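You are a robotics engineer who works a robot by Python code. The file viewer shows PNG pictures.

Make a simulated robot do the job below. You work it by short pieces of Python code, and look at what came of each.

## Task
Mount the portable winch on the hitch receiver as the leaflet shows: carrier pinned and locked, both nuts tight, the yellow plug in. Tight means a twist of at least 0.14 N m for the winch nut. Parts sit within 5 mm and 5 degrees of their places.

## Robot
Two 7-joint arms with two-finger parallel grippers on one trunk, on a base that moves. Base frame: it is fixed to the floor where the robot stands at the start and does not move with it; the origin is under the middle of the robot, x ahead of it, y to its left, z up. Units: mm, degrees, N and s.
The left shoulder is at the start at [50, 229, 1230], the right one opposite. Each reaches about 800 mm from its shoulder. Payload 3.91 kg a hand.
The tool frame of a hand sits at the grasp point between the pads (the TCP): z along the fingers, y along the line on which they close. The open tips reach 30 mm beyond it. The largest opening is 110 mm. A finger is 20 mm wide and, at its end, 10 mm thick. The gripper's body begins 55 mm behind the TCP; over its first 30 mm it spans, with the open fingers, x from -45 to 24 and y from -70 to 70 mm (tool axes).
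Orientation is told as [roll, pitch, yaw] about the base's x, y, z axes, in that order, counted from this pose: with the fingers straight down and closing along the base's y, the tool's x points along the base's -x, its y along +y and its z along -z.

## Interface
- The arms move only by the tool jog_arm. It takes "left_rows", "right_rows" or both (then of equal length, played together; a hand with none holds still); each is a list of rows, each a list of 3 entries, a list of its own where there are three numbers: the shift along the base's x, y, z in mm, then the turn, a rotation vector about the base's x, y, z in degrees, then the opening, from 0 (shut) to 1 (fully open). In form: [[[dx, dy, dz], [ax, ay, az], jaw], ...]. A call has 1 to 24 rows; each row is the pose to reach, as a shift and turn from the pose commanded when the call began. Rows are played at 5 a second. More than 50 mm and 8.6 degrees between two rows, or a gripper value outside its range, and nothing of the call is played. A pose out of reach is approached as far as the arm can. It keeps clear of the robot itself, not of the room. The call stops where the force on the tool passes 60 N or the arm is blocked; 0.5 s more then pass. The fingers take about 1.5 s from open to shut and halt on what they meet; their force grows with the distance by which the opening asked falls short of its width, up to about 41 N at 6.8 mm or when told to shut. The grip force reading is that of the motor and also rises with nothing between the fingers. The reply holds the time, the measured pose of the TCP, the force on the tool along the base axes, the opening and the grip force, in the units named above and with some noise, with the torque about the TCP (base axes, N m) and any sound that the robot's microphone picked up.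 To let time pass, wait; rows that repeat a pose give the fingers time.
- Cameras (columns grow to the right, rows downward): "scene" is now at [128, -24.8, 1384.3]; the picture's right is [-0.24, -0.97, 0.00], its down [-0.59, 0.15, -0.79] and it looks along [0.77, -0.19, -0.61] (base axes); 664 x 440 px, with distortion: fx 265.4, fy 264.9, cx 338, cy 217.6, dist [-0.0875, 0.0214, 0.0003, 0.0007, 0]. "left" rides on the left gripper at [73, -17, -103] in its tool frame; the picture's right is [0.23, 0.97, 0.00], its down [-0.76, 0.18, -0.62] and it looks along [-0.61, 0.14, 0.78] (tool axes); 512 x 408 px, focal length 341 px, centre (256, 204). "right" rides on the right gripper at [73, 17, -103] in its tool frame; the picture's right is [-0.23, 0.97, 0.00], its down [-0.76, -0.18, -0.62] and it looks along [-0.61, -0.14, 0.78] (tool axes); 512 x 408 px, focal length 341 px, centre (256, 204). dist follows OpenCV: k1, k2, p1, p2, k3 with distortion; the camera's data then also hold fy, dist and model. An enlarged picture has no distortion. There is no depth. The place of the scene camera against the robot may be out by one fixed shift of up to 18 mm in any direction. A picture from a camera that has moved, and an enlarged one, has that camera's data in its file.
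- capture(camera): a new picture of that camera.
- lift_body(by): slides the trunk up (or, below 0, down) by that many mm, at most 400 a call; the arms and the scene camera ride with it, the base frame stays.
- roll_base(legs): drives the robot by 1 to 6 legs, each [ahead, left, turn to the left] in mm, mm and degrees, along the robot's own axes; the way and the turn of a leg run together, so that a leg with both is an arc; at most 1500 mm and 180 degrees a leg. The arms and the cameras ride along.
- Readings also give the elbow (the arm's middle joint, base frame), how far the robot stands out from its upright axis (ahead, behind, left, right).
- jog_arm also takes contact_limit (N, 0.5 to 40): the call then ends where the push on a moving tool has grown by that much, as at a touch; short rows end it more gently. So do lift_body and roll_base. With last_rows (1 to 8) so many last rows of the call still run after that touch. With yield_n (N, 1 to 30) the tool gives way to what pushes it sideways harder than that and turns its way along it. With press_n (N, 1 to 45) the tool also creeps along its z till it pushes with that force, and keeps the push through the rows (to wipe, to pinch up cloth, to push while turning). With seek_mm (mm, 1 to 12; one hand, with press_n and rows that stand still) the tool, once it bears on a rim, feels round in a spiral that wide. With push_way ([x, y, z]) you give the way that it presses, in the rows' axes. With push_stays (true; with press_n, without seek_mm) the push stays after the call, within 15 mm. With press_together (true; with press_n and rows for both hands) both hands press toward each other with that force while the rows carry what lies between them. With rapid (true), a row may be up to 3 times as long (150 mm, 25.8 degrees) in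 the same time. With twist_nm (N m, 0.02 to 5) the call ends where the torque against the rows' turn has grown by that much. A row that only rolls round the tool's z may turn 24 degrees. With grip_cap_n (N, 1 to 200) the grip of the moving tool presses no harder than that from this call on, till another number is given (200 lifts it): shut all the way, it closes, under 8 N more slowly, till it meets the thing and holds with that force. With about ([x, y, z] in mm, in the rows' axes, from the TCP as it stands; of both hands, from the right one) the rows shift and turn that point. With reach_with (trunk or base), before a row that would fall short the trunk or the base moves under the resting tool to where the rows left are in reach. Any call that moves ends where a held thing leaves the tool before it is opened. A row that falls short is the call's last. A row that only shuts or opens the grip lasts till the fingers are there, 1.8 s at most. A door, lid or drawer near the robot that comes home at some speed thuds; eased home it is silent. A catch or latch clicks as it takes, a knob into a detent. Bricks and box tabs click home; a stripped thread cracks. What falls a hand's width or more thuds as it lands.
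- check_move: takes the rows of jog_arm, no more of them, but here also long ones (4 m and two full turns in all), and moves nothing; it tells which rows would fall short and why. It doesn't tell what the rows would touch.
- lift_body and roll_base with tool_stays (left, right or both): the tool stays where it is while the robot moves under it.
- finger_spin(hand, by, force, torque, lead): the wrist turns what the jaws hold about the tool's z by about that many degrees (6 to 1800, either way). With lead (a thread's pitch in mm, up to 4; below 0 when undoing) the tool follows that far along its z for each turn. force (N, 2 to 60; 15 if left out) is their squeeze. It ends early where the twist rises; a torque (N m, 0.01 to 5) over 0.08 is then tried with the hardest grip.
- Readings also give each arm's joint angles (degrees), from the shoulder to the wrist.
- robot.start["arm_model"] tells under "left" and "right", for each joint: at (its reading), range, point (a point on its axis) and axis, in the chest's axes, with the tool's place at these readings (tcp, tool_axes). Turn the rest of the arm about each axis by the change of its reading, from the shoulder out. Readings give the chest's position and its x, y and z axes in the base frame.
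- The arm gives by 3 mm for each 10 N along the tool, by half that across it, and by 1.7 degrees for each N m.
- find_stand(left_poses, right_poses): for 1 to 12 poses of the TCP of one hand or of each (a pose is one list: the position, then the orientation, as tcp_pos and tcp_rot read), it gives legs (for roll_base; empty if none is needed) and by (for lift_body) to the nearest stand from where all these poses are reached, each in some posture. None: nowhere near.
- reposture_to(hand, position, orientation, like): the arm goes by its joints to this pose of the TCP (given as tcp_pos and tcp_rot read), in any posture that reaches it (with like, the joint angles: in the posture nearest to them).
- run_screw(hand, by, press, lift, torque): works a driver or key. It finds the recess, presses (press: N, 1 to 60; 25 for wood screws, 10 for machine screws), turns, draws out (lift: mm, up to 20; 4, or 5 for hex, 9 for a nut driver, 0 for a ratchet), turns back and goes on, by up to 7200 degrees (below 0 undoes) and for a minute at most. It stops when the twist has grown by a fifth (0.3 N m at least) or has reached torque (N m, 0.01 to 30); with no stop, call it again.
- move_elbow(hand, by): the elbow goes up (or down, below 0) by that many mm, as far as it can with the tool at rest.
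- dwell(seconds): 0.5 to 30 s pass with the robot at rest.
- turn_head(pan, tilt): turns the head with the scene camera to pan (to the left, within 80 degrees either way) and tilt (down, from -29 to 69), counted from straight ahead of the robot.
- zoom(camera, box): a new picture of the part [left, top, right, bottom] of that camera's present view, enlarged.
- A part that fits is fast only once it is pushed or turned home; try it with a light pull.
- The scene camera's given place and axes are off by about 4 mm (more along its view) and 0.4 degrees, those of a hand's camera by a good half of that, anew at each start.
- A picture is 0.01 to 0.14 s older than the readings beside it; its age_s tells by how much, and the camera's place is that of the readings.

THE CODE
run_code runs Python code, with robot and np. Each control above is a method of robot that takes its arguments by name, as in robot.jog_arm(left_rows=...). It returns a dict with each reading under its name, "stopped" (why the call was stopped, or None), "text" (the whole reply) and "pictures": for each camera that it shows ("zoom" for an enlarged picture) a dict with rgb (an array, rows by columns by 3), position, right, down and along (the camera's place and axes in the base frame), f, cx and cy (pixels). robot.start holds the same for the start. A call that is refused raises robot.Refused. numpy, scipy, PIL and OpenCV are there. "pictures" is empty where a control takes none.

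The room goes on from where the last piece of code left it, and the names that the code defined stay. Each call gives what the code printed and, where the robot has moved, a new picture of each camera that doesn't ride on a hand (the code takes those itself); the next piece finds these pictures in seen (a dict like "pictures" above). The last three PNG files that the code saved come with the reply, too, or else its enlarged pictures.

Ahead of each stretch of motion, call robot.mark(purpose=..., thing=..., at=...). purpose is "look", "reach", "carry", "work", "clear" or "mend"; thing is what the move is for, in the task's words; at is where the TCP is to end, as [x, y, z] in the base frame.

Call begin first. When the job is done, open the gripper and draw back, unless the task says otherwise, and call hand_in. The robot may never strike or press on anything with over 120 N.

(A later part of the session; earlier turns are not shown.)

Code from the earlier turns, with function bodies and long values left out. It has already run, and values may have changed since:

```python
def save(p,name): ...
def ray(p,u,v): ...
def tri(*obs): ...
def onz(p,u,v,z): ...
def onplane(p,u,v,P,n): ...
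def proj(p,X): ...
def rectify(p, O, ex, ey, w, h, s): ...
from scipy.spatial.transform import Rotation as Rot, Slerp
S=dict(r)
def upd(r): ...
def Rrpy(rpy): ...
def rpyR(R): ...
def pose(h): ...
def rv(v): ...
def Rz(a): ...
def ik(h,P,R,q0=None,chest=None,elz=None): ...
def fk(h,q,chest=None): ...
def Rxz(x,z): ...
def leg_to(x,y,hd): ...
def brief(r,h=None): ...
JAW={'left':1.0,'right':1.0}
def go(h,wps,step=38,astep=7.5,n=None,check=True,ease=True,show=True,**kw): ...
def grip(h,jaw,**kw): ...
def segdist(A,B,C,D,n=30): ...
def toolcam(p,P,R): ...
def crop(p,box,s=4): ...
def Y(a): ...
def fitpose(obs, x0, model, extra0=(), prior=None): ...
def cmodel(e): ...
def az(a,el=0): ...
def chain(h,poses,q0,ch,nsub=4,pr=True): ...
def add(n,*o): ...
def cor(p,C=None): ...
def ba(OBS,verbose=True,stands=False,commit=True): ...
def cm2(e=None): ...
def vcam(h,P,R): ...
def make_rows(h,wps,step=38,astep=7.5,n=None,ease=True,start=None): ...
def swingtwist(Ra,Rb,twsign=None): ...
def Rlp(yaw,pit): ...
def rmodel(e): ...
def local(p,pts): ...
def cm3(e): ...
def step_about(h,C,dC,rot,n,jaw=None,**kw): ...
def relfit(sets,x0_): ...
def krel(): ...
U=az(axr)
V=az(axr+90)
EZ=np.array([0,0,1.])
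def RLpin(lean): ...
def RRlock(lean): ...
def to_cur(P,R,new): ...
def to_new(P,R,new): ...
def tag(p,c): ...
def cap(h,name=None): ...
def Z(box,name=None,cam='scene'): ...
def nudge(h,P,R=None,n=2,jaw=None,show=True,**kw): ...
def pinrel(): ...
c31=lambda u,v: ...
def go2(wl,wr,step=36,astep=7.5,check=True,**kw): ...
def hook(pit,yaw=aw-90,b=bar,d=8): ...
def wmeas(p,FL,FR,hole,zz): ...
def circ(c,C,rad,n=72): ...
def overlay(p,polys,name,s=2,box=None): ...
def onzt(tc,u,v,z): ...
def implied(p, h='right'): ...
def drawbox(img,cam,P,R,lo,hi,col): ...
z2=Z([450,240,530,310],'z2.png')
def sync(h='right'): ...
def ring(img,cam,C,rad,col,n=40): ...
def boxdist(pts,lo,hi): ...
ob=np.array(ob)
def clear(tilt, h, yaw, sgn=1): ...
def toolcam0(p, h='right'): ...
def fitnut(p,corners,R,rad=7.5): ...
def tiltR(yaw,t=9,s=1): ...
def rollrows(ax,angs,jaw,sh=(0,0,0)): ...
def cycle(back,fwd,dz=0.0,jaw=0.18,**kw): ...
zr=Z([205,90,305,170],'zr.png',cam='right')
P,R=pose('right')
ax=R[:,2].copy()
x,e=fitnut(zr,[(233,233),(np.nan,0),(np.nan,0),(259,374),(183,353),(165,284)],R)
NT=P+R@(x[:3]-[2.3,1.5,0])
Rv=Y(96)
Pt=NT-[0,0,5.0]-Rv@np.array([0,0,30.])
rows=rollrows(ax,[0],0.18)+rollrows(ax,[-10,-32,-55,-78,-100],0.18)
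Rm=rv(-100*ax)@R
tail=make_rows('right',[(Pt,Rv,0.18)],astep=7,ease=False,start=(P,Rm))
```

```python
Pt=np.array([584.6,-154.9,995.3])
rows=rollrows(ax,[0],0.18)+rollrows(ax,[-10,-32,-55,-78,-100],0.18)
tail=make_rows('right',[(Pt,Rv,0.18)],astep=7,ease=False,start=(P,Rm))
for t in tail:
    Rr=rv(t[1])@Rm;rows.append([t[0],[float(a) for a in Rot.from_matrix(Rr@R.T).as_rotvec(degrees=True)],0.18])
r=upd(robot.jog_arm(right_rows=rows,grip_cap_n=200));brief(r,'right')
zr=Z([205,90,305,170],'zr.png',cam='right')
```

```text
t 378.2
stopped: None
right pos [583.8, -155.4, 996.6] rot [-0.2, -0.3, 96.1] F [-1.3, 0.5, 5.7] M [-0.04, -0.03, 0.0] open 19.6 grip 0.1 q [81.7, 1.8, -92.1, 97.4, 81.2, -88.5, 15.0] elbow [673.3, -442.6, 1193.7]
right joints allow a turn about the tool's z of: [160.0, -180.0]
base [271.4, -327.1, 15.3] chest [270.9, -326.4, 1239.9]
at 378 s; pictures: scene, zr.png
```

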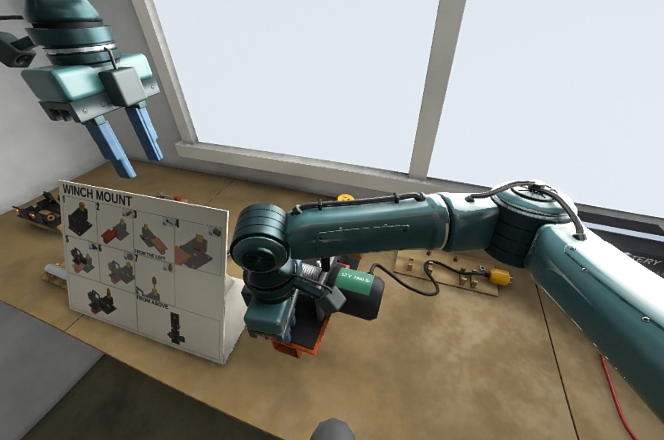

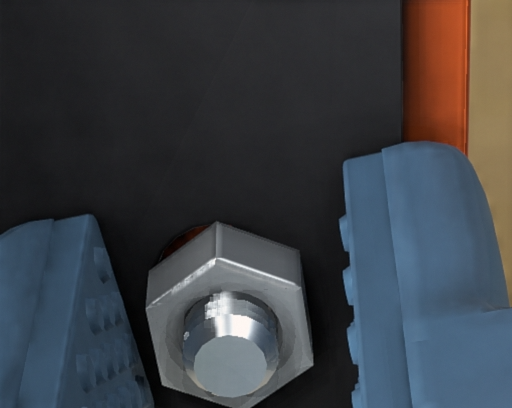

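```python
P,R=pose('right')
x,e=fitnut(zr,[(216,258),(301,288),(313,364),(np.nan,0),(162,384),(146,308)],R);print(x,e, 'flat yaw',(x[3]+30-90)%60+60)
tc=toolcam0(zr);up=R.T@EZ
for h in (4,5,6): print('stud top',h,proj(tc,x[:3]+h*up))
print('seen (230,367)')
```

```text
[  1.1  -0.4  25.3 271.6] 0.6 flat yaw 91.60000000000002
stud top 4 [229.2 361.6]
stud top 5 [228.9 368.1]
stud top 6 [228.6 374.5]
seen (230,367)
at 378 s; pictures: none, as the robot has not moved
```

```python
sh=R@np.array([-1.0,-1.6,0]);sh[2]=2.2;s=[float(a) for a in sh]
robot.mark(purpose='work',thing='nut',at=[float(a) for a in P+sh*[1,1,0.3]])
r=upd(robot.jog_arm(right_rows=[[s,[0,0,-4.2],0.16],[s,[0,0,-4.2],0.0],[s,[0,0,-4.2],0.0],[s,[0,0,-4.2],0.0]]));JAW['right']=0;brief(r,'right');print(r.get('right_mean force'))
zr=Z([205,90,305,170],'zr.png',cam='right')
```

```text
t 379.3
stopped: None
right pos [584.7, -154.5, 997.5] rot [0.2, -0.2, 92.2] F [-2.9, -0.2, 0.0] M [0.04, -0.01, 0.09] open 11.8 grip 40.8 q [81.5, 1.7, -91.8, 97.0, 81.3, -88.8, 18.6] elbow [671.9, -445.4, 1197.5]
right joints allow a turn about the tool's z of: [160.0, -190.0]
base [271.4, -327.1, 15.3] chest [271.1, -326.2, 1239.8]
[-2.39, -0.54, -0.1]
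at 379 s; pictures: scene, zr.png
```

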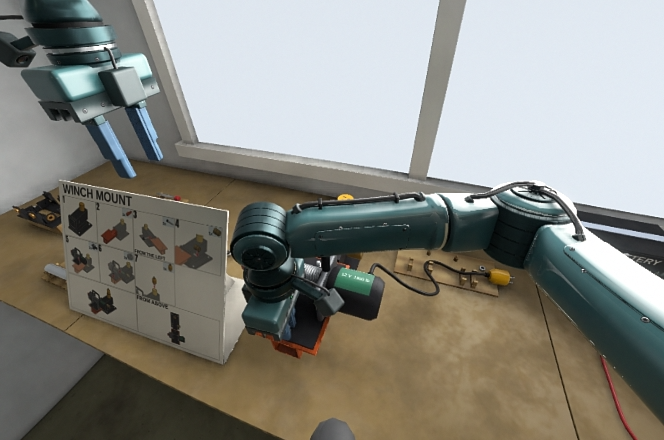

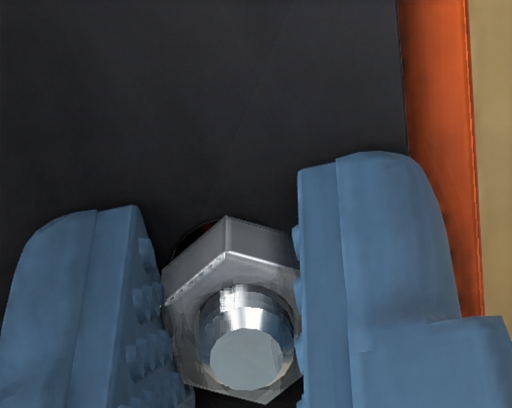

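```python
robot.mark(purpose='work',thing='nut',at=[584.7,-154.5,997.5])
rows=[[[0,0,0],[0,0,-1.5*(i+1)],0.0] for i in range(13)]
r=upd(robot.jog_arm(right_rows=rows,twist_nm=0.2));brief(r,'right')
zr=Z([205,90,305,170],'zr.png',cam='right')
```

```text
t 382.8
stopped: stopped in row 8 (right hand): the torque grew by the amount asked; the commanded pose is now the measured one
right pos [584.5, -154.3, 997.5] rot [-0.2, 0.0, 82.7] F [-1.2, -0.4, -0.4] M [0.04, -0.03, -0.06] open 11.9 grip 41.5 q [82.3, 1.6, -92.1, 97.1, 82.0, -88.7, 28.3] elbow [673.4, -443.5, 1196.7]
right joints allow a turn about the tool's z of: [150.0, -200.0]
stopped in row 8 (right hand): the torque grew by the amount asked; the commanded pose is now the measured one
base [271.5, -327.1, 15.3] chest [271.1, -326.6, 1239.0]
at 383 s; pictures: scene, zr.png
```

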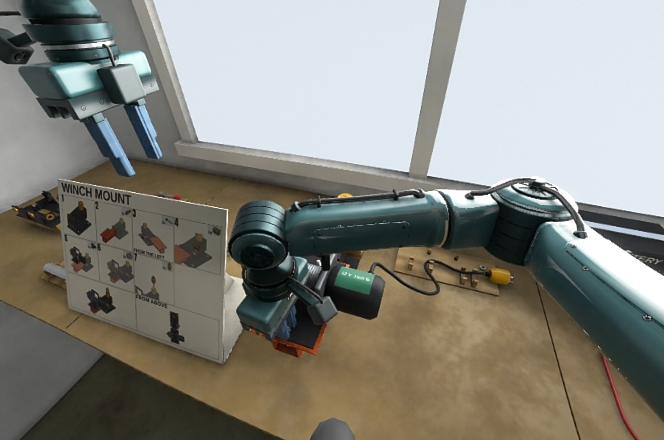

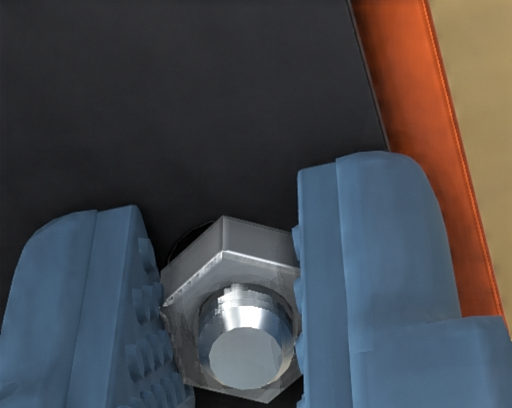

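```python
robot.mark(purpose='work',thing='nut',at=[584.6,-154.4,997.5])
rows=[[[0,0,0],[0,0,-a],0.0] for a in (1.2,2.2,2.2,2.2)]
r=upd(robot.jog_arm(right_rows=rows));brief(r,'right')
zr=Z([205,90,305,170],'zr.png',cam='right')
```

```text
t 383.6
stopped: None
right pos [584.4, -154.3, 997.5] rot [-0.1, -0.1, 81.3] F [0.1, 0.7, 0.0] M [0.08, -0.08, 0.26] open 11.9 grip 40.4 q [82.2, 1.6, -92.0, 97.1, 81.9, -88.8, 29.7] elbow [673.4, -443.5, 1196.7]
right joints allow a turn about the tool's z of: [150.0, -200.0]
base [271.5, -327.1, 15.3] chest [271.2, -326.6, 1239.0]
at 384 s; pictures: scene, zr.png
```

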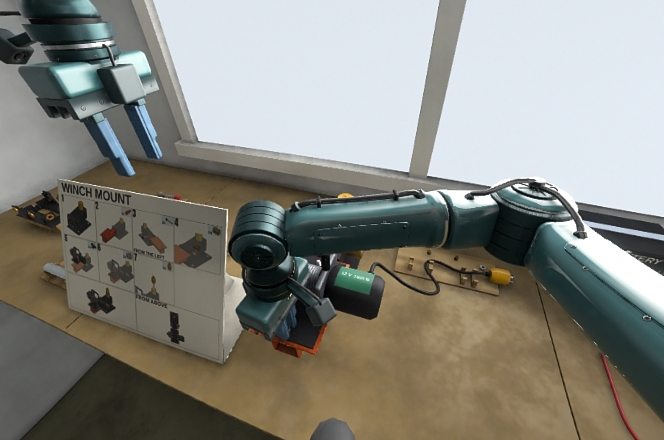

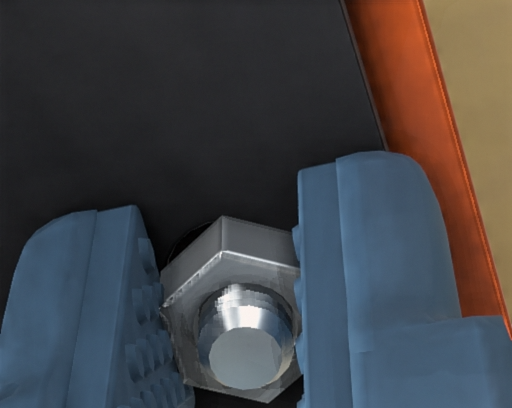

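```python
c2=cor(z2)
print('nut2',onz(c2,281,162,866))
for uv in [(267,151),(288,152),(301,165),(294,175),(273,173),(260,161)]: print(onz(c2,*uv,866))
for n,uv,z in [('neck end',(300,202),880),('neck/body',(325,205),880),('cable',(250,196),880),('cable',(200,193),880),('body face',(455,228),876),('body far edge',(360,169),890),('post',(232,178),884),('post',(160,165),884),('peg',(119,90),876),('trayBR',(354,129),859),('trayFR',(389,338),859)]:
    print(n,onz(c2,*uv,z))
zs=Z([450,240,530,310],'zs.png')
```

```text
nut2 [ 901.4 -537.7  866. ]
[ 906.2 -532.9  866. ]
[ 907.8 -541.4  866. ]
[ 901.8 -545.5  866. ]
[ 895.4 -541.8  866. ]
[ 894.3 -533.6  866. ]
[ 899.7 -529.3  866. ]
neck end [ 868.1 -535.2  880. ]
neck/body [ 869.1 -544.5  880. ]
cable [ 866.3 -516.4  880. ]
cable [ 862.8 -497.3  880. ]
body face [ 873.7 -594.1  876. ]
body far edge [ 882.4 -556.1  890. ]
post [ 870.3 -508.9  884. ]
post [ 870.  -481.7  884. ]
peg [ 916.2 -471.9  876. ]
trayBR [ 935.6 -574.4  859. ]
trayFR [ 826.9 -567.5  859. ]
at 384 s; pictures: zs.png
```

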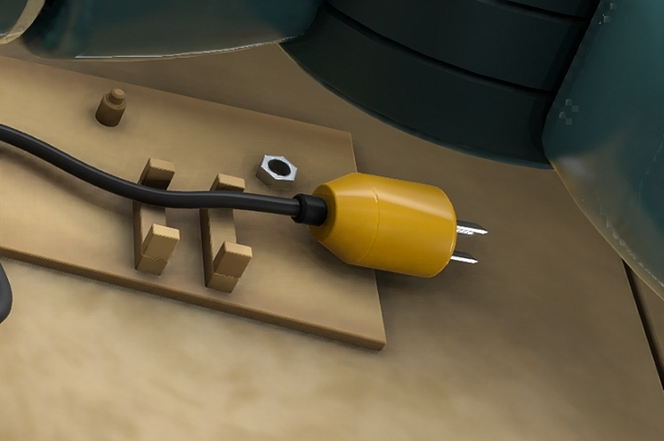

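```python
P,R=pose('right')
robot.mark(purpose='reach',thing='second nut',at=[901,-541,925])
JAW['right']=0.18
w=[(P+[-1,0,30],Y(83),0.19),((575,-165,1085),Y(83),0.19),((610,-295,1122),Y(72),0.19),((770,-430,1085),Y(52),0.19),((885,-526,990),Y(38),0.19),((901,-541,925),Y(35),0.19)]
rows=[[[0,0,0],[0,0,1.5],0.18]]+make_rows('right',w,step=36);print(len(rows));print(robot.check_move(right_rows=rows)['text'])
q=chain('right',[(a,b) for a,b,_ in w],S['right_joint angles'],None)
```

```text
23
every row is in reach
   r [ 583. -154. 1028.] [ 85.   1. -89.  98.  85. -91.  28.] err 0 el [ 675. -441. 1212.] marg 24.0
   r [ 575. -165. 1085.] [ 90.   2. -83. 101.  91. -97.  31.] err 0 el [ 677. -445. 1240.] marg 18.0
   r [ 610. -295. 1122.] [  91.   27.  -77.  120.   98. -101.   37.] err 0 el [ 687. -579. 1250.] marg 14.0
   r [ 770. -430. 1085.] [ 86.  51. -79. 104.  90. -99.  17.] err 0 el [ 643. -699. 1229.] marg 16.0
   r [ 885. -526.  990.] [ 78.  51. -82.  75.  83. -87.   1.] err 0 el [ 640. -699. 1199.] marg 28.0
   r [ 901. -541.  925.] [ 72.  47. -83.  65.  82. -79.  -2.] err 0 el [ 643. -685. 1173.] marg 36.0
at 384 s; pictures: scene
```

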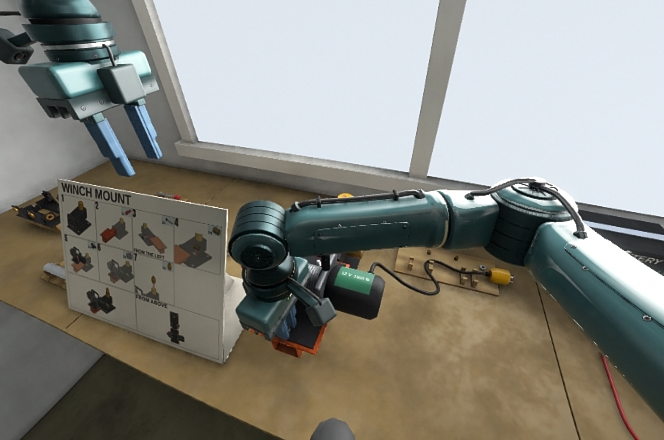

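```python
rows[0]=[[0,0,0],[0,0,0],0.18]
r=upd(robot.jog_arm(right_rows=rows));JAW['right']=0.19;brief(r,'right')
pr=cap('right','r.png');zr=Z([185,60,335,180],'zr.png',cam='right');zs=Z([240,290,340,360],'zs.png')
```

```text
t 388.9
stopped: None
right pos [900.1, -542.4, 923.3] rot [0.0, -0.2, 34.5] F [0.0, -0.5, 0.6] M [0.0, -0.01, -0.01] open 19.9 grip 0.1 q [71.4, 47.5, -82.1, 65.1, 81.2, -79.3, -1.7] elbow [641.3, -687.5, 1172.5]
right joints allow a turn about the tool's z of: [170.0, -170.0]
base [271.5, -327.1, 15.3] chest [271.8, -326.9, 1240.1]
at 389 s; pictures: scene, r.png, zr.png, zs.png
```

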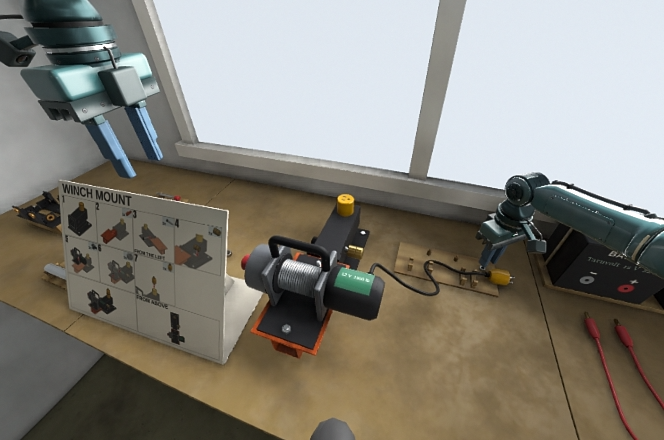

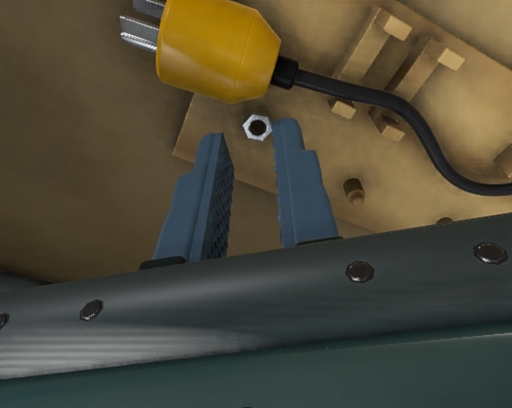

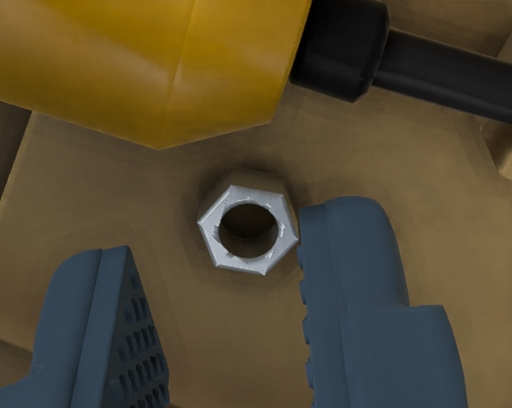

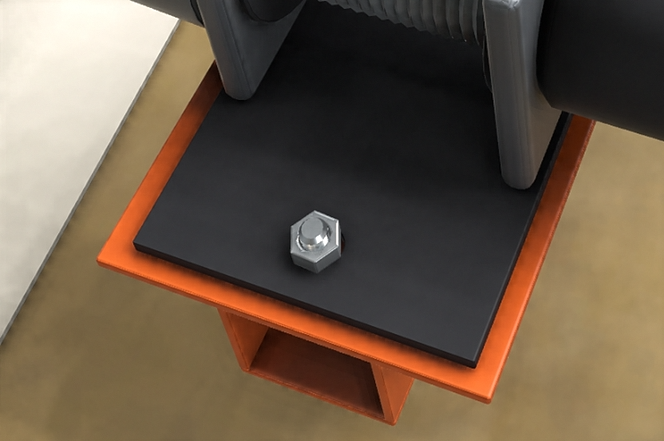

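```python
P,R=pose('right')
x,e=fitnut(zr,[(231,185),(282,194),(299,240),(265,275),(216,267),(198,223)],R);print(x,e,'flat yaw',(x[3]+30-90)%60)
tc=toolcam0(zr)
print([onzt(tc,248.5,230.5,z).round(1) for z in (53,55,57,59)])
print(P,P+R@(x[:3]-[2.3,1.5,0]))
pc=cor(pr);print('plug',onz(pc,285,72,882),onz(pc,160,40,878),onz(pc,240,102,882))
```

```text
[-2.000e-01  2.700e+00  5.350e+01  2.212e+02] 0.4 flat yaw 41.19999999999999
[array([ 0.1,  2.8, 53. ]), array([-0.8,  2.5, 55. ]), array([-1.7,  2.3, 57. ]), array([-2.7,  2.1, 59. ])]
[ 900.1 -542.4  923.3] [ 901.63452088 -539.88926533  869.80905257]
plug [ 866.5 -540.8  882. ] [ 874.7 -592.2  878. ] [ 885.4 -553.8  882. ]
at 389 s; pictures: none, as the robot has not moved
```

```python
sh=R@np.array([-2.7,1.1,0]);sh[2]=0
robot.mark(purpose='reach',thing='second nut',at=[float(P[0]+sh[0]),float(P[1]+sh[1]),895])
dz=[-5,-11,-17,-22,-25,-27,-28]
rows=[[[float(sh[0]*min(1,(i+1)/3)),float(sh[1]*min(1,(i+1)/3)),d],[0,0,6.5*min(1,(i+1)/3)],0.19] for i,d in enumerate(dz)]
r=upd(robot.jog_arm(right_rows=rows,contact_limit=6));brief(r,'right')
zr=Z([205,90,305,170],'zr.png',cam='right')
```

```text
t 390.6
stopped: None
right pos [902.7, -540.3, 895.9] rot [0.0, -0.1, 40.6] F [-0.8, 0.1, 0.6] M [0.01, 0.01, -0.04] open 19.9 grip 0.0 q [68.9, 45.2, -82.3, 61.4, 80.6, -76.3, -9.1] elbow [645.5, -676.3, 1161.5]
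right joints allow a turn about the tool's z of: [180.0, -160.0]
base [271.5, -327.1, 15.3] chest [271.7, -326.9, 1240.1]
at 391 s; pictures: scene, zr.png
```

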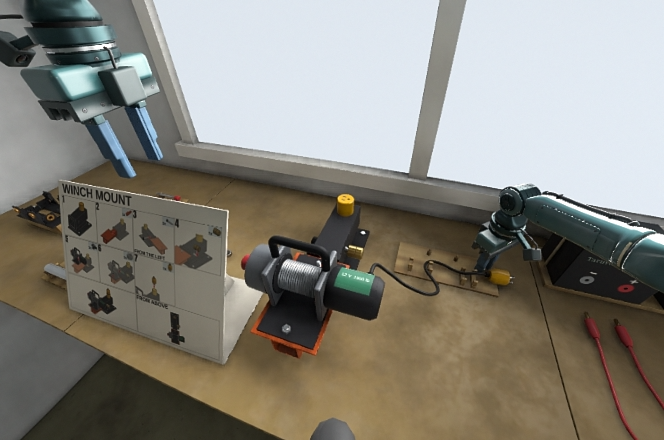

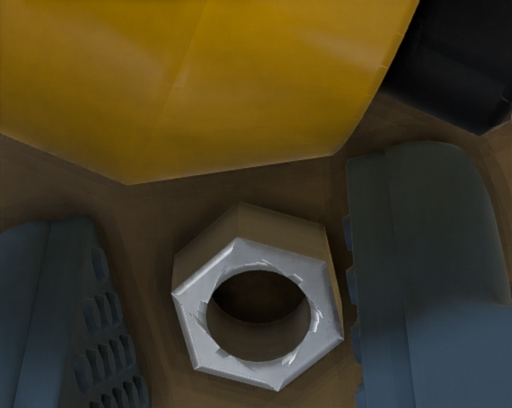

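```python
P,R=pose('right')
x,e=fitnut(zr,[(237,238),(326,262),(343,339),(278,391),(194,369),(172,293)],R);print(x,e,'flat yaw',(x[3]+30-90)%60)
sh=R@np.array([x[0]-2.5,x[1]-1.5,0]);sh[2]=-0.3;s=[float(a) for a in sh];print(s)
robot.mark(purpose='reach',thing='second nut',at=[float(a) for a in P+sh])
r=upd(robot.jog_arm(right_rows=[[s,[0,0,0],0.15],[s,[0,0,0],0.0]],grip_cap_n=28));JAW['right']=0.0;brief(r,'right')
zr=Z([205,90,305,170],'zr.png',cam='right')
```

```text
[  2.2   2.3  25.8 220.5] 0.5 flat yaw 40.5
[-0.2928383285430281, 0.8026490136919907, -0.3]
t 391.6
stopped: None
right pos [902.2, -539.4, 897.0] rot [0.2, -0.2, 40.7] F [0.4, 0.7, 0.6] M [0.02, 0.0, 0.01] open 12.3 grip 21.5 q [68.8, 45.2, -82.2, 61.5, 80.5, -76.3, -9.0] elbow [643.5, -675.9, 1160.6]
right joints allow a turn about the tool's z of: [180.0, -160.0]
base [271.5, -327.1, 15.3] chest [271.8, -326.9, 1240.0]
at 392 s; pictures: scene, zr.png
```

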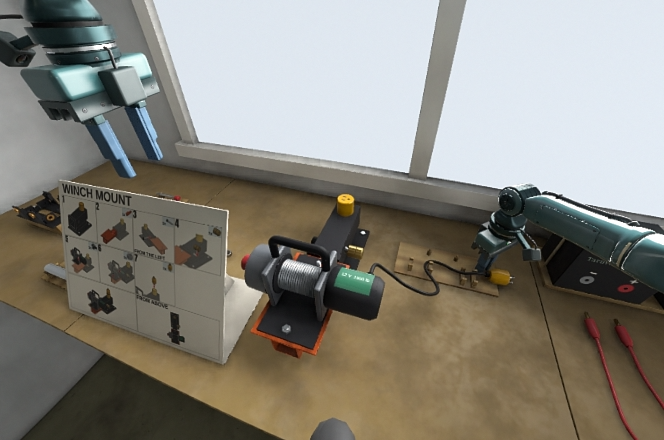

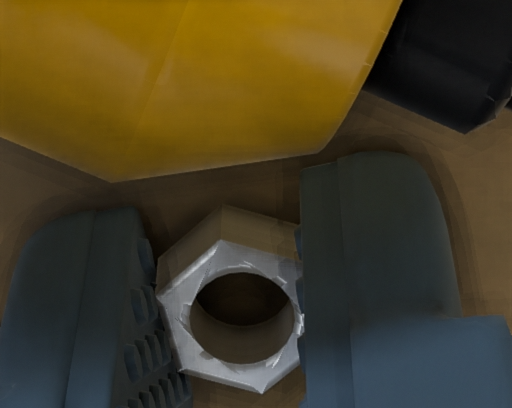

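```python
ob0=ob.copy();ob=ob0-[1.2,0,0]
for h,t in [(7,0),(7,9.5),(3.8,9.5)]:
    print(h,t,[(y,np.round(clear(t,h,y,-1),0).tolist()) for y in (range(60,115,6) if t==0 else range(48,260,12))])
P,R=pose('right')
ST2=np.array([732.8,-162.9])
w=[(P+[0,0,25],R,0),((893,-515,985),Y(47),0),((850,-380,1065),Y(70),0),((775,-225,1080),Y(92),0),((741,-168,1060),Y(100),0),((733.5,-162.9,1030),Y(100),0)]
rows=make_rows('right',w,step=36);print(len(rows));print(robot.check_move(right_rows=rows)['text'])
q=chain('right',[(a,b) for a,b,_ in w]+[((738,-163,1002),tiltR(100,9.5,-1))],S['right_joint angles'],None)
```

```text
7 0 [(60, [-4.0, 33.0, -6.0]), (66, [-2.0, 30.0, 2.0]), (72, [2.0, 28.0, 10.0]), (78, [7.0, 25.0, 18.0]), (84, [10.0, 21.0, 26.0]), (90, [12.0, 18.0, 34.0]), (96, [10.0, 15.0, 37.0]), (102, [7.0, 13.0, 41.0]), (108, [2.0, 12.0, 45.0]), (114, [-2.0, 13.0, 49.0])]
7 9.5 [(48, [8.0, 53.0, 6.0]), (60, [7.0, 48.0, 16.0]), (72, [4.0, 43.0, 31.0]), (84, [13.0, 37.0, 40.0]), (96, [13.0, 29.0, 48.0]), (108, [4.0, 24.0, 58.0]), (120, [7.0, 23.0, 68.0]), (132, [8.0, 25.0, 78.0]), (144, [7.0, 25.0, 83.0]), (156, [4.0, 23.0, 89.0]), (168, [11.0, 24.0, 94.0]), (180, [22.0, 30.0, 99.0]), (192, [11.0, 24.0, 103.0]), (204, [4.0, 23.0, 99.0]), (216, [7.0, 25.0, 96.0]), (228, [8.0, 25.0, 91.0]), (240, [7.0, 23.0, 87.0]), (252, [4.0, 24.0, 81.0])]
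3.8 9.5 [(48, [8.0, 53.0, 4.0]), (60, [6.0, 47.0, 15.0]), (72, [3.0, 42.0, 30.0]), (84, [12.0, 36.0, 37.0]), (96, [12.0, 28.0, 46.0]), (108, [3.0, 22.0, 56.0]), (120, [6.0, 21.0, 67.0]), (132, [8.0, 23.0, 76.0]), (144, [6.0, 23.0, 81.0]), (156, [3.0, 21.0, 87.0]), (168, [11.0, 22.0, 92.0]), (180, [22.0, 28.0, 97.0]), (192, [11.0, 22.0, 101.0]), (204, [3.0, 21.0, 98.0]), (216, [6.0, 23.0, 94.0]), (228, [8.0, 23.0, 90.0]), (240, [6.0, 21.0, 85.0]), (252, [3.0, 22.0, 80.0])]
17
every row is in reach
   r [ 902. -539.  922.] [ 71.  47. -82.  64.  81. -79.  -8.] err 0 el [ 644. -683. 1170.] marg 36.0
   r [ 893. -515.  985.] [ 78.  48. -82.  72.  82. -87.  -8.] err 0 el [ 647. -687. 1195.] marg 28.0
   r [ 850. -380. 1065.] [ 86.  36. -81.  79.  86. -96. -11.] err 0 el [ 677. -624. 1226.] marg 19.0
   r [ 775. -225. 1080.] [ 88.  15. -82.  77.  87. -97. -15.] err 0 el [ 690. -511. 1234.] marg 18.0
   r [ 741. -168. 1060.] [ 87.   5. -83.  73.  85. -95. -18.] err 0 el [ 682. -462. 1224.] marg 20.0
   r [ 734. -163. 1030.] [ 84.   5. -85.  73.  83. -93. -17.] err 0 el [ 680. -458. 1208.] marg 22.0
   r [ 738. -163. 1002.] [ 80.   3. -83.  64.  88. -93. -24.] err 0 el [ 675. -450. 1188.] marg 22.0
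at 392 s; pictures: scene
```

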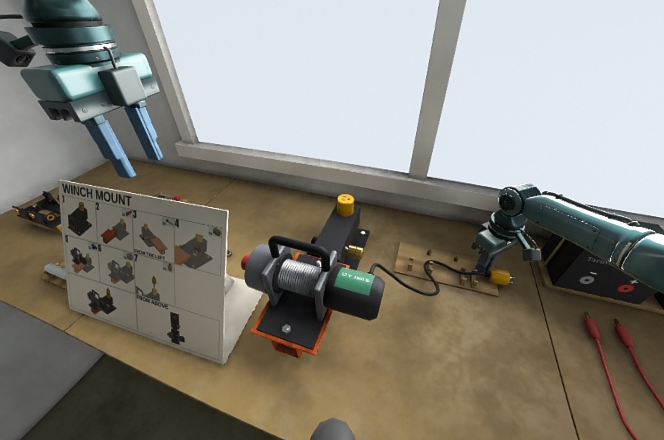

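```python
robot.mark(purpose='carry',thing='second nut',at=[733.5,-162.9,1030])
w[-1]=((733.5,-162.9,1026),Y(101),0);w[-2]=((741,-168,1058),Y(100),0)
r=go('right',w,step=34)
pr=cap('right','r.png');zr=Z([205,75,305,170],'zr.png',cam='right')
```

```text
18 rows
t 395.6
stopped: None
right pos [733.1, -162.5, 1026.3] rot [-0.1, 0.0, 101.3] F [-0.5, -0.1, -0.5] M [0.01, -0.02, -0.01] open 12.3 grip 22.4 q [83.1, 4.5, -84.6, 73.2, 81.9, -92.6, -17.9] elbow [681.0, -459.6, 1205.5]
right joints allow a turn about the tool's z of: [190.0, -150.0]
base [271.5, -327.1, 15.3] chest [271.7, -326.9, 1239.6]
at 396 s; pictures: scene, r.png, zr.png
```

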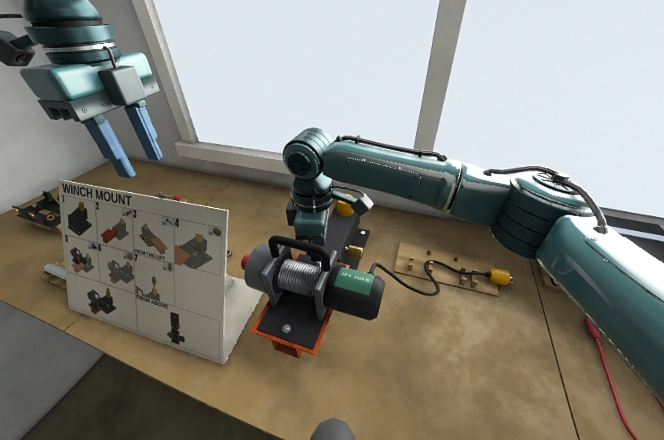

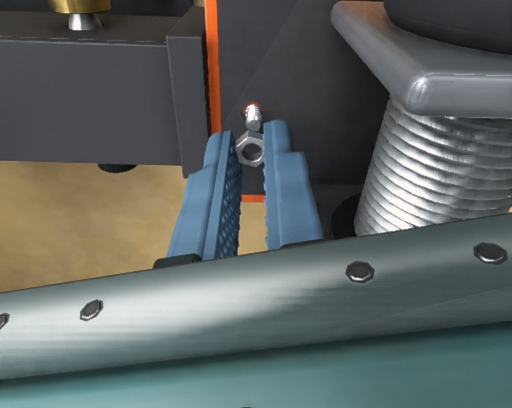

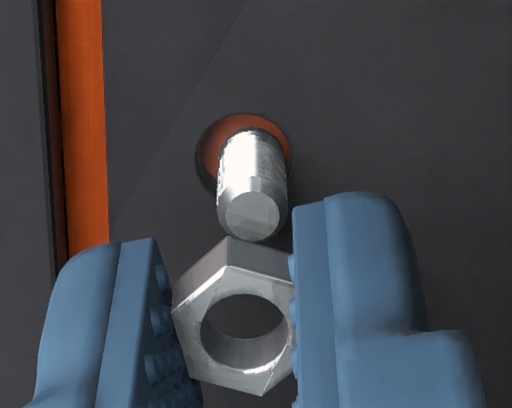

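```python
P,R=pose('right');tc=toolcam0(zr)
for z in (50,52,54):
    X=onzt(tc,252.5,215,z);print(z,X.round(1),'dia',np.linalg.norm(onzt(tc,217,203,z+1.2)-onzt(tc,288,203,z+1.2)).round(2))
x,e=fitnut(zr,[(227,265),(np.nan,0),(np.nan,0),(262,394),(194,376),(172,313)],R);print(x,e)
tcf=toolcam0(pr);X=onzt(tc,252.5,215,52)
for uv in [(206,37),(208,120)]:
    Y_=onzt(tcf,*uv,52+6.2);print('collar',(R@(Y_-X))@U,(R@(Y_-X))@V)
print('plate foot',[( ((R@(onzt(tcf,*uv,64)-X))@U).round(1),((R@(onzt(tcf,*uv,64)-X))@V).round(1)) for uv in [(331,20),(338,2)]])
```

```text
50 [ 3.3  1.7 50. ] dia 7.97
52 [ 2.4  1.5 52. ] dia 8.08
54 [ 1.5  1.2 54. ] dia 8.18
[  2.    0.9  26.5 -78.2] 1.0
collar 21.764671592150144 -37.51396627962089
collar 23.269354655724516 0.8590524194136471
plate foot [(np.float64(-32.3), np.float64(-44.5)), (np.float64(-34.1), np.float64(-51.4))]
at 396 s; pictures: none, as the robot has not moved
```

```python
sh=R@np.array([0.4,0.3,0])
robot.mark(purpose='carry',thing='second nut',at=[733,-162.9,1002])
rows=[[[float(sh[0]),float(sh[1]),d],[0,0,0],0] for d in (-3,-8,-12.5,-15.5,-17.5,-19,-20.3,-21.6,-22.9,-24.2,-25.5)]
r=upd(robot.jog_arm(right_rows=rows,contact_limit=4));brief(r,'right')
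zr=Z([205,90,305,170],'zr.png',cam='right')
```

```text
t 398.1
stopped: stopped in row 10 (right hand): the force on the tool changed by as much as was asked; the commanded pose now lies on the row's line, as far along as the tool got
right pos [732.8, -162.5, 1004.6] rot [0.0, 0.1, 101.3] F [-2.2, -0.5, 1.0] M [0.01, 0.01, -0.01] open 12.3 grip 21.7 q [82.1, 4.6, -86.9, 72.9, 81.7, -90.0, -18.1] elbow [681.0, -458.9, 1198.7]
right joints allow a turn about the tool's z of: [190.0, -150.0]
stopped in row 10 (right hand): the force on the tool changed by as much as was asked; the commanded pose now lies on the row's line, as far along as the tool got
base [271.5, -327.1, 15.3] chest [271.3, -326.5, 1238.6]
at 398 s; pictures: scene, zr.png
```

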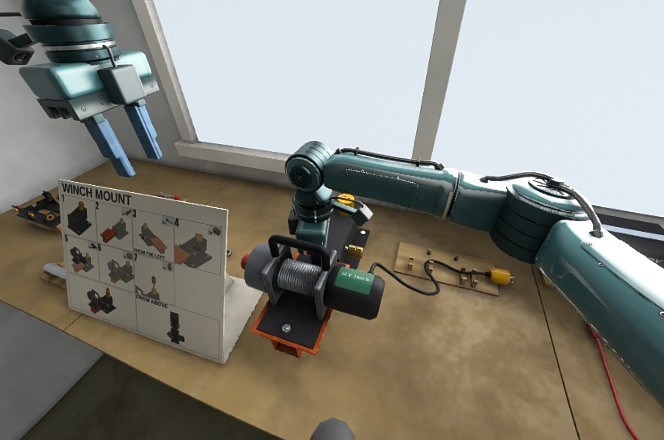

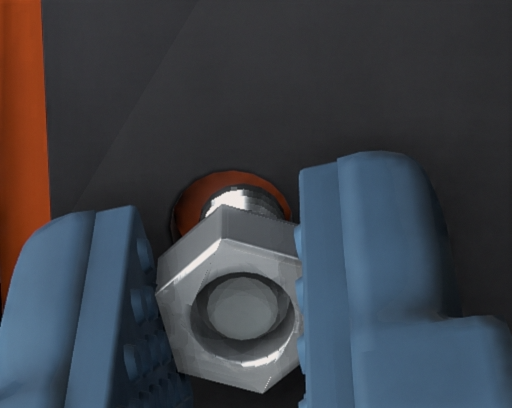

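```python
robot.mark(purpose='work',thing='second nut',at=[732.8,-162.5,1004.5])
rows=[[[0,0,0],[0,0,-a],0] for a in (0,0,6,12,18,24,24)]
r=upd(robot.jog_arm(right_rows=rows,press_n=5));brief(r,'right')
rows=[[[0,0,d],[0,0,0],0] for d in (1.3,2.8,2.8,2.8)]
r=upd(robot.jog_arm(right_rows=rows));brief(r,'right');print(r.get('right_mean force'))
zr=Z([205,90,305,170],'zr.png',cam='right')
```

```text
t 399.7
stopped: None
right pos [733.0, -162.6, 1004.5] rot [0.0, -0.2, 77.2] F [-2.5, 0.8, 5.1] M [-0.01, 0.04, 0.0] open 12.3 grip 21.8 q [80.9, 4.6, -85.2, 72.9, 80.1, -91.0, 5.9] elbow [679.9, -458.7, 1194.4]
right joints allow a turn about the tool's z of: [170.0, -170.0]
base [271.5, -327.1, 15.3] chest [271.0, -326.6, 1238.6]
t 400.5
stopped: None
right pos [733.0, -162.5, 1004.5] rot [-0.1, 0.2, 77.1] F [-2.6, -0.1, 0.0] M [0.05, 0.06, -0.01] open 12.3 grip 21.9 q [81.0, 4.4, -85.3, 72.8, 80.1, -91.3, 6.0] elbow [677.7, -458.2, 1190.9]
right joints allow a turn about the tool's z of: [170.0, -170.0]
base [271.5, -327.1, 15.3] chest [271.4, -326.3, 1238.5]
[-2.95, 0.31, 0.11]
at 401 s; pictures: scene, zr.png
```

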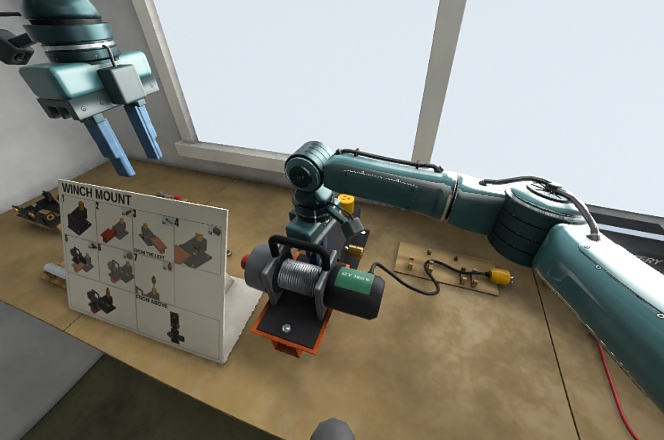

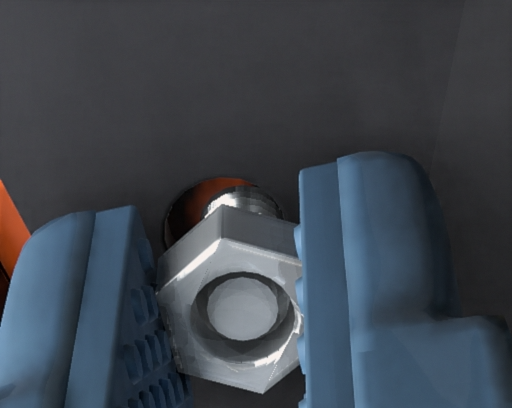

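```python
rows=[[[0,0,d],[0,0,0],0] for d in (1.5,1.5,1.5)]
r=upd(robot.jog_arm(right_rows=rows));brief(r,'right');print(r.get('right_mean force'))
zr=Z([205,90,305,170],'zr.png',cam='right')
```

```text
t 401.2
stopped: None
right pos [733.0, -162.5, 1004.5] rot [-0.2, 0.2, 77.2] F [-3.1, 0.8, -4.0] M [0.04, 0.05, 0.04] open 12.3 grip 22.0 q [81.0, 4.5, -85.3, 72.9, 80.1, -91.3, 6.0] elbow [676.7, -458.1, 1193.8]
right joints allow a turn about the tool's z of: [170.0, -170.0]
base [271.5, -327.1, 15.3] chest [271.7, -326.2, 1238.5]
[-2.36, 0.96, -3.28]
at 401 s; pictures: scene, zr.png
```

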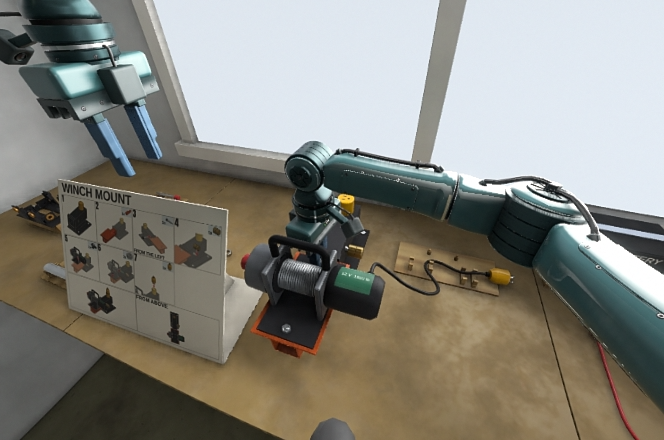

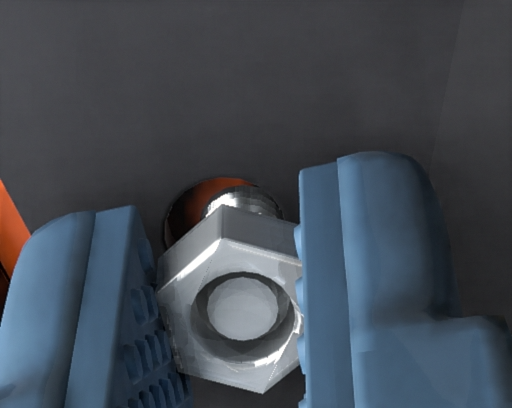

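```python
P,R=pose('right');NC2=P+R@np.array([0,0,29.]);print(NC2)
Pc=P+[0.5,-0.1,1.0]
robot.mark(purpose='work',thing='second nut',at=[737,-163,1006])
T=9.5
rows=[[[-0.5,0,-0.5],[0,0,0],0.17]]
for f in (0.4,0.8,1.0):
    Rf=rv(T*f*V)@R;Pf=NC2+[0,0,1.5*f]-0.4*f*U-Rf@np.array([0,0,29.])
    rows.append([[float(a) for a in Pf-Pc],[float(a) for a in T*f*V],0.17])
for a in (10,32,55,78,100,114,120):
    Rr=Rf@rv([0,0,-a]);rows.append([rows[3][0],[float(x) for x in Rot.from_matrix(Rr@R.T).as_rotvec(degrees=True)],0.17])
print(robot.check_move(right_rows=rows)['text'])
r=upd(robot.jog_arm(right_rows=rows,grip_cap_n=14));JAW['right']=0.17;brief(r,'right');print('want',Pf)
zr=Z([205,90,305,170],'zr.png',cam='right')
```

```text
[ 733.07628632 -162.6211398   975.50035335]
every row is in reach
t 404.5
stopped: None
right pos [739.1, -164.7, 1006.1] rot [-3.0, -9.2, -162.5] F [-0.6, -0.9, 0.2] M [0.02, -0.02, -0.02] open 18.4 grip 0.1 q [80.7, 3.0, -83.1, 63.8, 88.2, -93.8, -121.4] elbow [676.1, -446.8, 1188.3]
right joints allow a turn about the tool's z of: [290.0, -50.0]
base [271.5, -327.1, 15.3] chest [272.3, -327.0, 1236.0]
want [ 737.38018715 -162.75256    1005.61600821]
at 405 s; pictures: scene, zr.png
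```

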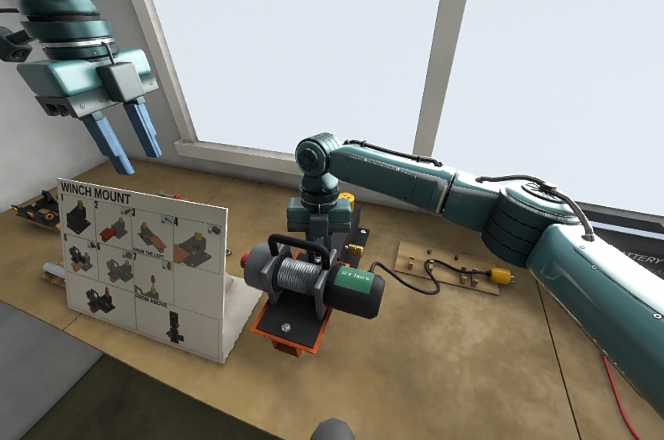

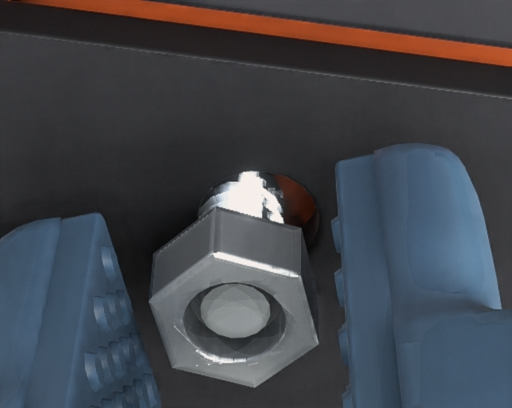

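```python
P,R=pose('right')
x,e=fitnut(zr,[(214,252),(300,276),(319,343),(256,387),(172,366),(149,300)],R);print(x,e,'flat yaw',(x[3]+30-90)%60)
up=R.T@EZ;ctr=x[:3]-2*up-[2.3,1.5,0];print('nut (2 below top) in tool',ctr,'world offset',R@[ctr[0],ctr[1],0])
```

```text
[  1.2   0.   27.4 376.8] 0.9 flat yaw 16.80000000000001
nut (2 below top) in tool [-0.78023762 -1.39667456 29.37156686] world offset [-1.14282035  1.1021171   0.19690133]
at 405 s; pictures: none, as the robot has not moved
```

```python
AX2=R[:,2].copy()
def stroke(sh0=(0,0,0),dz=0.42,jaw=0.17,T=120,ax=None,**kw):
    ax=AX2 if ax is None else ax
    a=np.array([12,36,60,84,108,120.])*T/120;s0=np.array(sh0,float);s1=s0+[0,0,-dz]
    rows=rollrows(ax,[0],0.0,s0)+rollrows(ax,a,0.0,s0)+rollrows(ax,[T],jaw,s0)+rollrows(ax,T-a[:-1],jaw,s0)+rollrows(ax,[0],jaw,s1)
    if np.linalg.norm(s0)>0.3: rows=rollrows(ax,[0],jaw,s0)+rows
    r=upd(robot.jog_arm(right_rows=rows,**kw));JAW['right']=jaw
    print('t %.1f'%r['t'],r['stopped'],r['right_tcp_pos'],r['right_tcp_rot'],r['right_contact_force'],r['right_opening'],r['right_elbow'],[l for l in r['text'].split('\n') if 'heard' in l])
    return r
robot.mark(purpose='work',thing='second nut',at=[738,-163.6,1004.8])
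r=stroke((-1.3,1.1,0))
for i in range(2):
    if r['stopped'] is None: r=stroke()
zr=Z([205,90,305,170],'zr.png',cam='right')
```

```text
t 408.6 None [735.8, -163.5, 1004.7] [-2.9, -8.7, -162.5] [-0.3, 0.1, -0.7] 18.8 [675.5, -450.5, 1187.2] []
t 413.0 None [736.1, -161.9, 1004.2] [-2.8, -8.7, -162.7] [0.0, 0.0, -0.3] 18.8 [674.5, -450.9, 1187.7] []
t 416.9 None [736.8, -162.4, 1004.6] [-3.0, -8.7, -162.5] [0.1, -0.2, 0.2] 19.4 [674.4, -448.7, 1188.7] []
at 417 s; pictures: scene, zr.png
```

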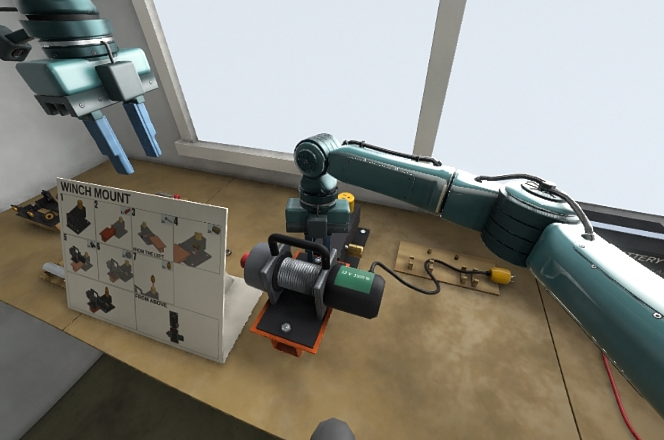

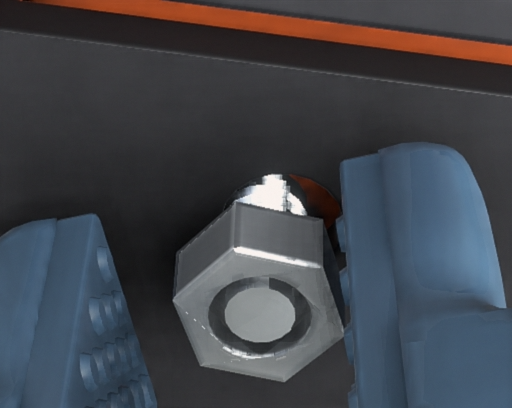

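```python
P,R=pose('right')
def report(zr,corners,stud=None):
    P,R=pose('right');x,e=fitnut(zr,corners,R);up=R.T@EZ;ctr=x[:3]-2*up-[2.3,1.5,0];off=R@[ctr[0],ctr[1],0]
    print(x,e,'flat yaw %.1f'%((x[3]+30-90)%60),'overlap %.1f'%(31.6-x[2]),'offset',off.round(1))
    if stud is not None:
        tc=toolcam0(zr);hs=np.arange(-3,8,0.1);d=[np.linalg.norm(proj(tc,x[:3]+h*up)-stud) for h in hs];print('stud stands out %.1f (miss %.1f px)'%(hs[np.argmin(d)],min(d)))
    return x,off
x,off=report(zr,[(236,247),(322,266),(343,334),(284,381),(200,365),(173,300)],(260,313))
```

```text
[ 0.7  2.  28.4 20.2] 1.1 flat yaw 20.2 overlap 3.2 offset [-1.  -1.   0.2]
stud stands out -0.5 (miss 0.5 px)
at 417 s; pictures: none, as the robot has not moved
```

```python
robot.mark(purpose='work',thing='second nut',at=[736.2,-163,1001.6])
r=stroke((-0.7,-0.7,-0.5))
for i in range(5):
    if r['stopped'] is None: r=stroke()
zr=Z([205,90,305,170],'zr.png',cam='right')
```

```text
t 421.0 None [737.3, -163.9, 1004.1] [-3.0, -8.8, -162.4] [-0.4, -0.4, -0.7] 18.3 [672.6, -450.0, 1186.1] []
t 424.8 None [736.9, -164.3, 1004.0] [-3.0, -8.9, -162.5] [-0.1, 0.1, -0.2] 19.2 [671.8, -450.4, 1184.7] []
t 428.9 None [736.9, -162.8, 1004.2] [-3.3, -8.9, -162.2] [1.6, -0.5, 0.0] 18.8 [673.7, -451.5, 1186.8] []
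t 432.8 None [737.1, -162.9, 1003.7] [-3.0, -8.8, -162.3] [0.0, 0.6, 0.4] 18.8 [675.1, -450.7, 1188.1] []
t 436.8 None [735.2, -163.2, 1002.6] [-3.0, -8.7, -162.5] [0.1, 0.3, -0.5] 19.0 [672.0, -448.7, 1187.7] []
t 440.9 None [735.6, -163.2, 1002.2] [-3.0, -8.7, -162.1] [-0.3, 0.2, -0.3] 18.7 [674.0, -451.2, 1186.0] []
at 441 s; pictures: scene, zr.png
```

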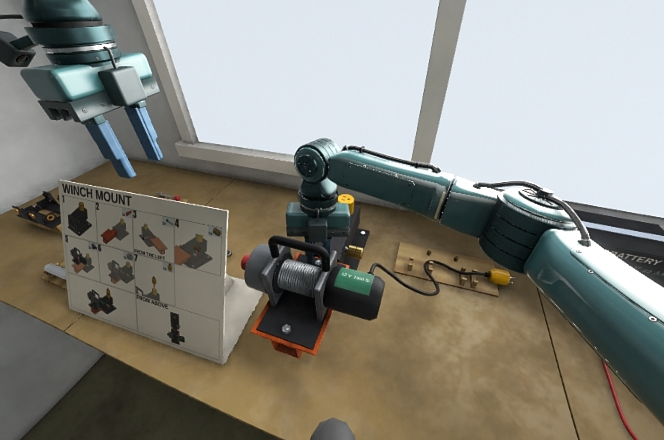

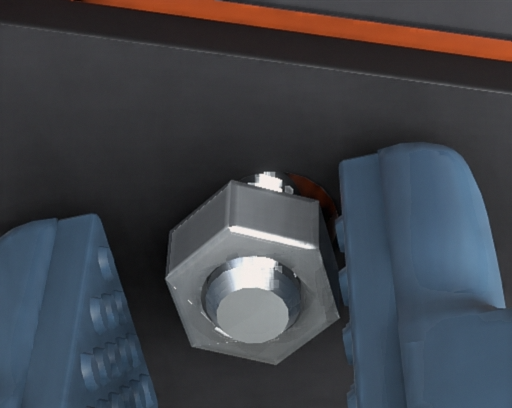

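```python
x,off=report(zr,[(231,227),(318,247),(340,318),(276,365),(192,347),(165,277)],(252,315))
```

```text
[  3.7   2.2  26.3 379.1] 1.0 flat yaw 19.1 overlap 5.3 offset [ 1.8 -0.2 -0.3]
stud stands out 2.3 (miss 0.7 px)
at 441 s; pictures: none, as the robot has not moved
```

```python
robot.mark(purpose='work',thing='second nut',at=[736,-163,1001.3])
for i in range(5):
    if r['stopped'] is None: r=stroke(dz=0.2)
zr=Z([205,90,305,170],'zr.png',cam='right')
```

```text
t 445.6 None [736.8, -162.7, 1002.8] [-3.0, -8.7, -162.3] [-0.1, 0.7, 0.2] 19.0 [676.3, -449.1, 1183.7] []
t 449.7 None [736.7, -162.7, 1003.0] [-3.2, -9.0, -162.5] [-0.7, -0.1, -0.6] 18.9 [673.2, -448.7, 1187.8] []
t 454.0 None [736.7, -162.8, 1002.3] [-3.2, -8.8, -162.2] [-0.1, -0.8, -0.8] 18.8 [675.2, -452.4, 1185.8] []
t 458.1 None [734.8, -162.5, 1002.6] [-3.1, -9.0, -162.4] [0.6, 0.5, -0.1] 18.8 [675.5, -450.4, 1186.1] []
t 462.2 None [735.1, -162.2, 1002.4] [-2.8, -8.7, -162.5] [-0.4, -0.5, 0.0] 18.8 [673.5, -450.2, 1186.1] []
at 462 s; pictures: scene, zr.png
```

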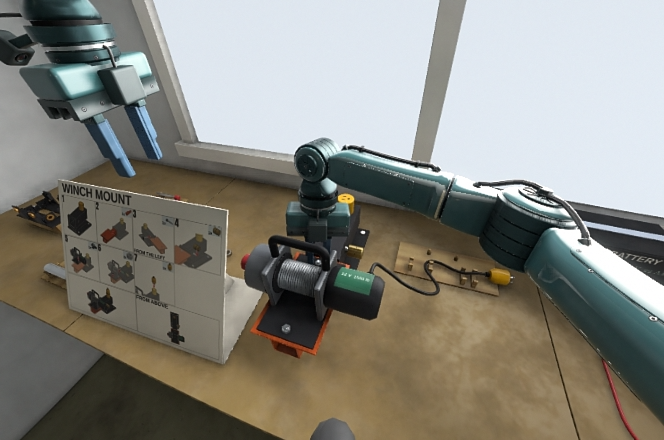

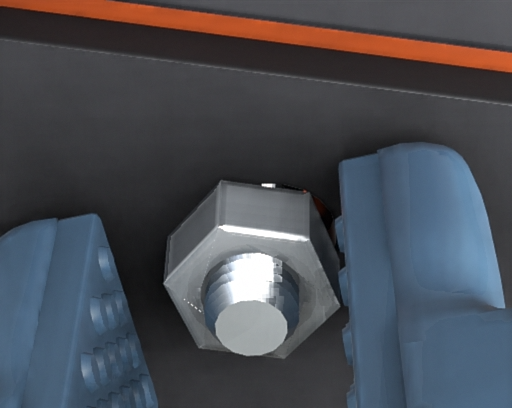

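```python
x,off=report(zr,[(219,226),(308,237),(340,305),(284,358),(198,347),(164,283)],(251,328))
```

```text
[  3.    1.9  28.3 385.6] 0.7 flat yaw 25.6 overlap 3.3 offset [ 1.1 -0.2 -0.2]
stud stands out 4.5 (miss 0.2 px)
at 462 s; pictures: none, as the robot has not moved
```

```python
robot.mark(purpose='work',thing='second nut',at=[736,-163,1002])
rows=rollrows(AX2,[0],0.0)+rollrows(AX2,[10,30,52,74,96,112,120,120],0.0)
r=upd(robot.jog_arm(right_rows=rows,twist_nm=0.09));JAW['right']=0;brief(r,'right')
zr=Z([205,90,305,170],'zr.png',cam='right')
```

```text
t 464.7
stopped: stopped in row 8 (right hand): the torque grew by the amount asked; the commanded pose is now the measured one
right pos [736.6, -162.0, 1001.6] rot [9.1, -0.1, 92.0] F [0.1, -1.6, 1.1] M [0.0, 0.01, 0.07] open 13.1 grip 10.3 q [79.3, 2.3, -82.2, 63.4, 85.9, -94.1, -16.1] elbow [675.5, -447.0, 1183.7]
right joints allow a turn about the tool's z of: [190.0, -150.0]
stopped in row 8 (right hand): the torque grew by the amount asked; the commanded pose is now the measured one
base [271.4, -327.2, 15.3] chest [272.0, -326.6, 1239.5]
at 465 s; pictures: scene, zr.png
```

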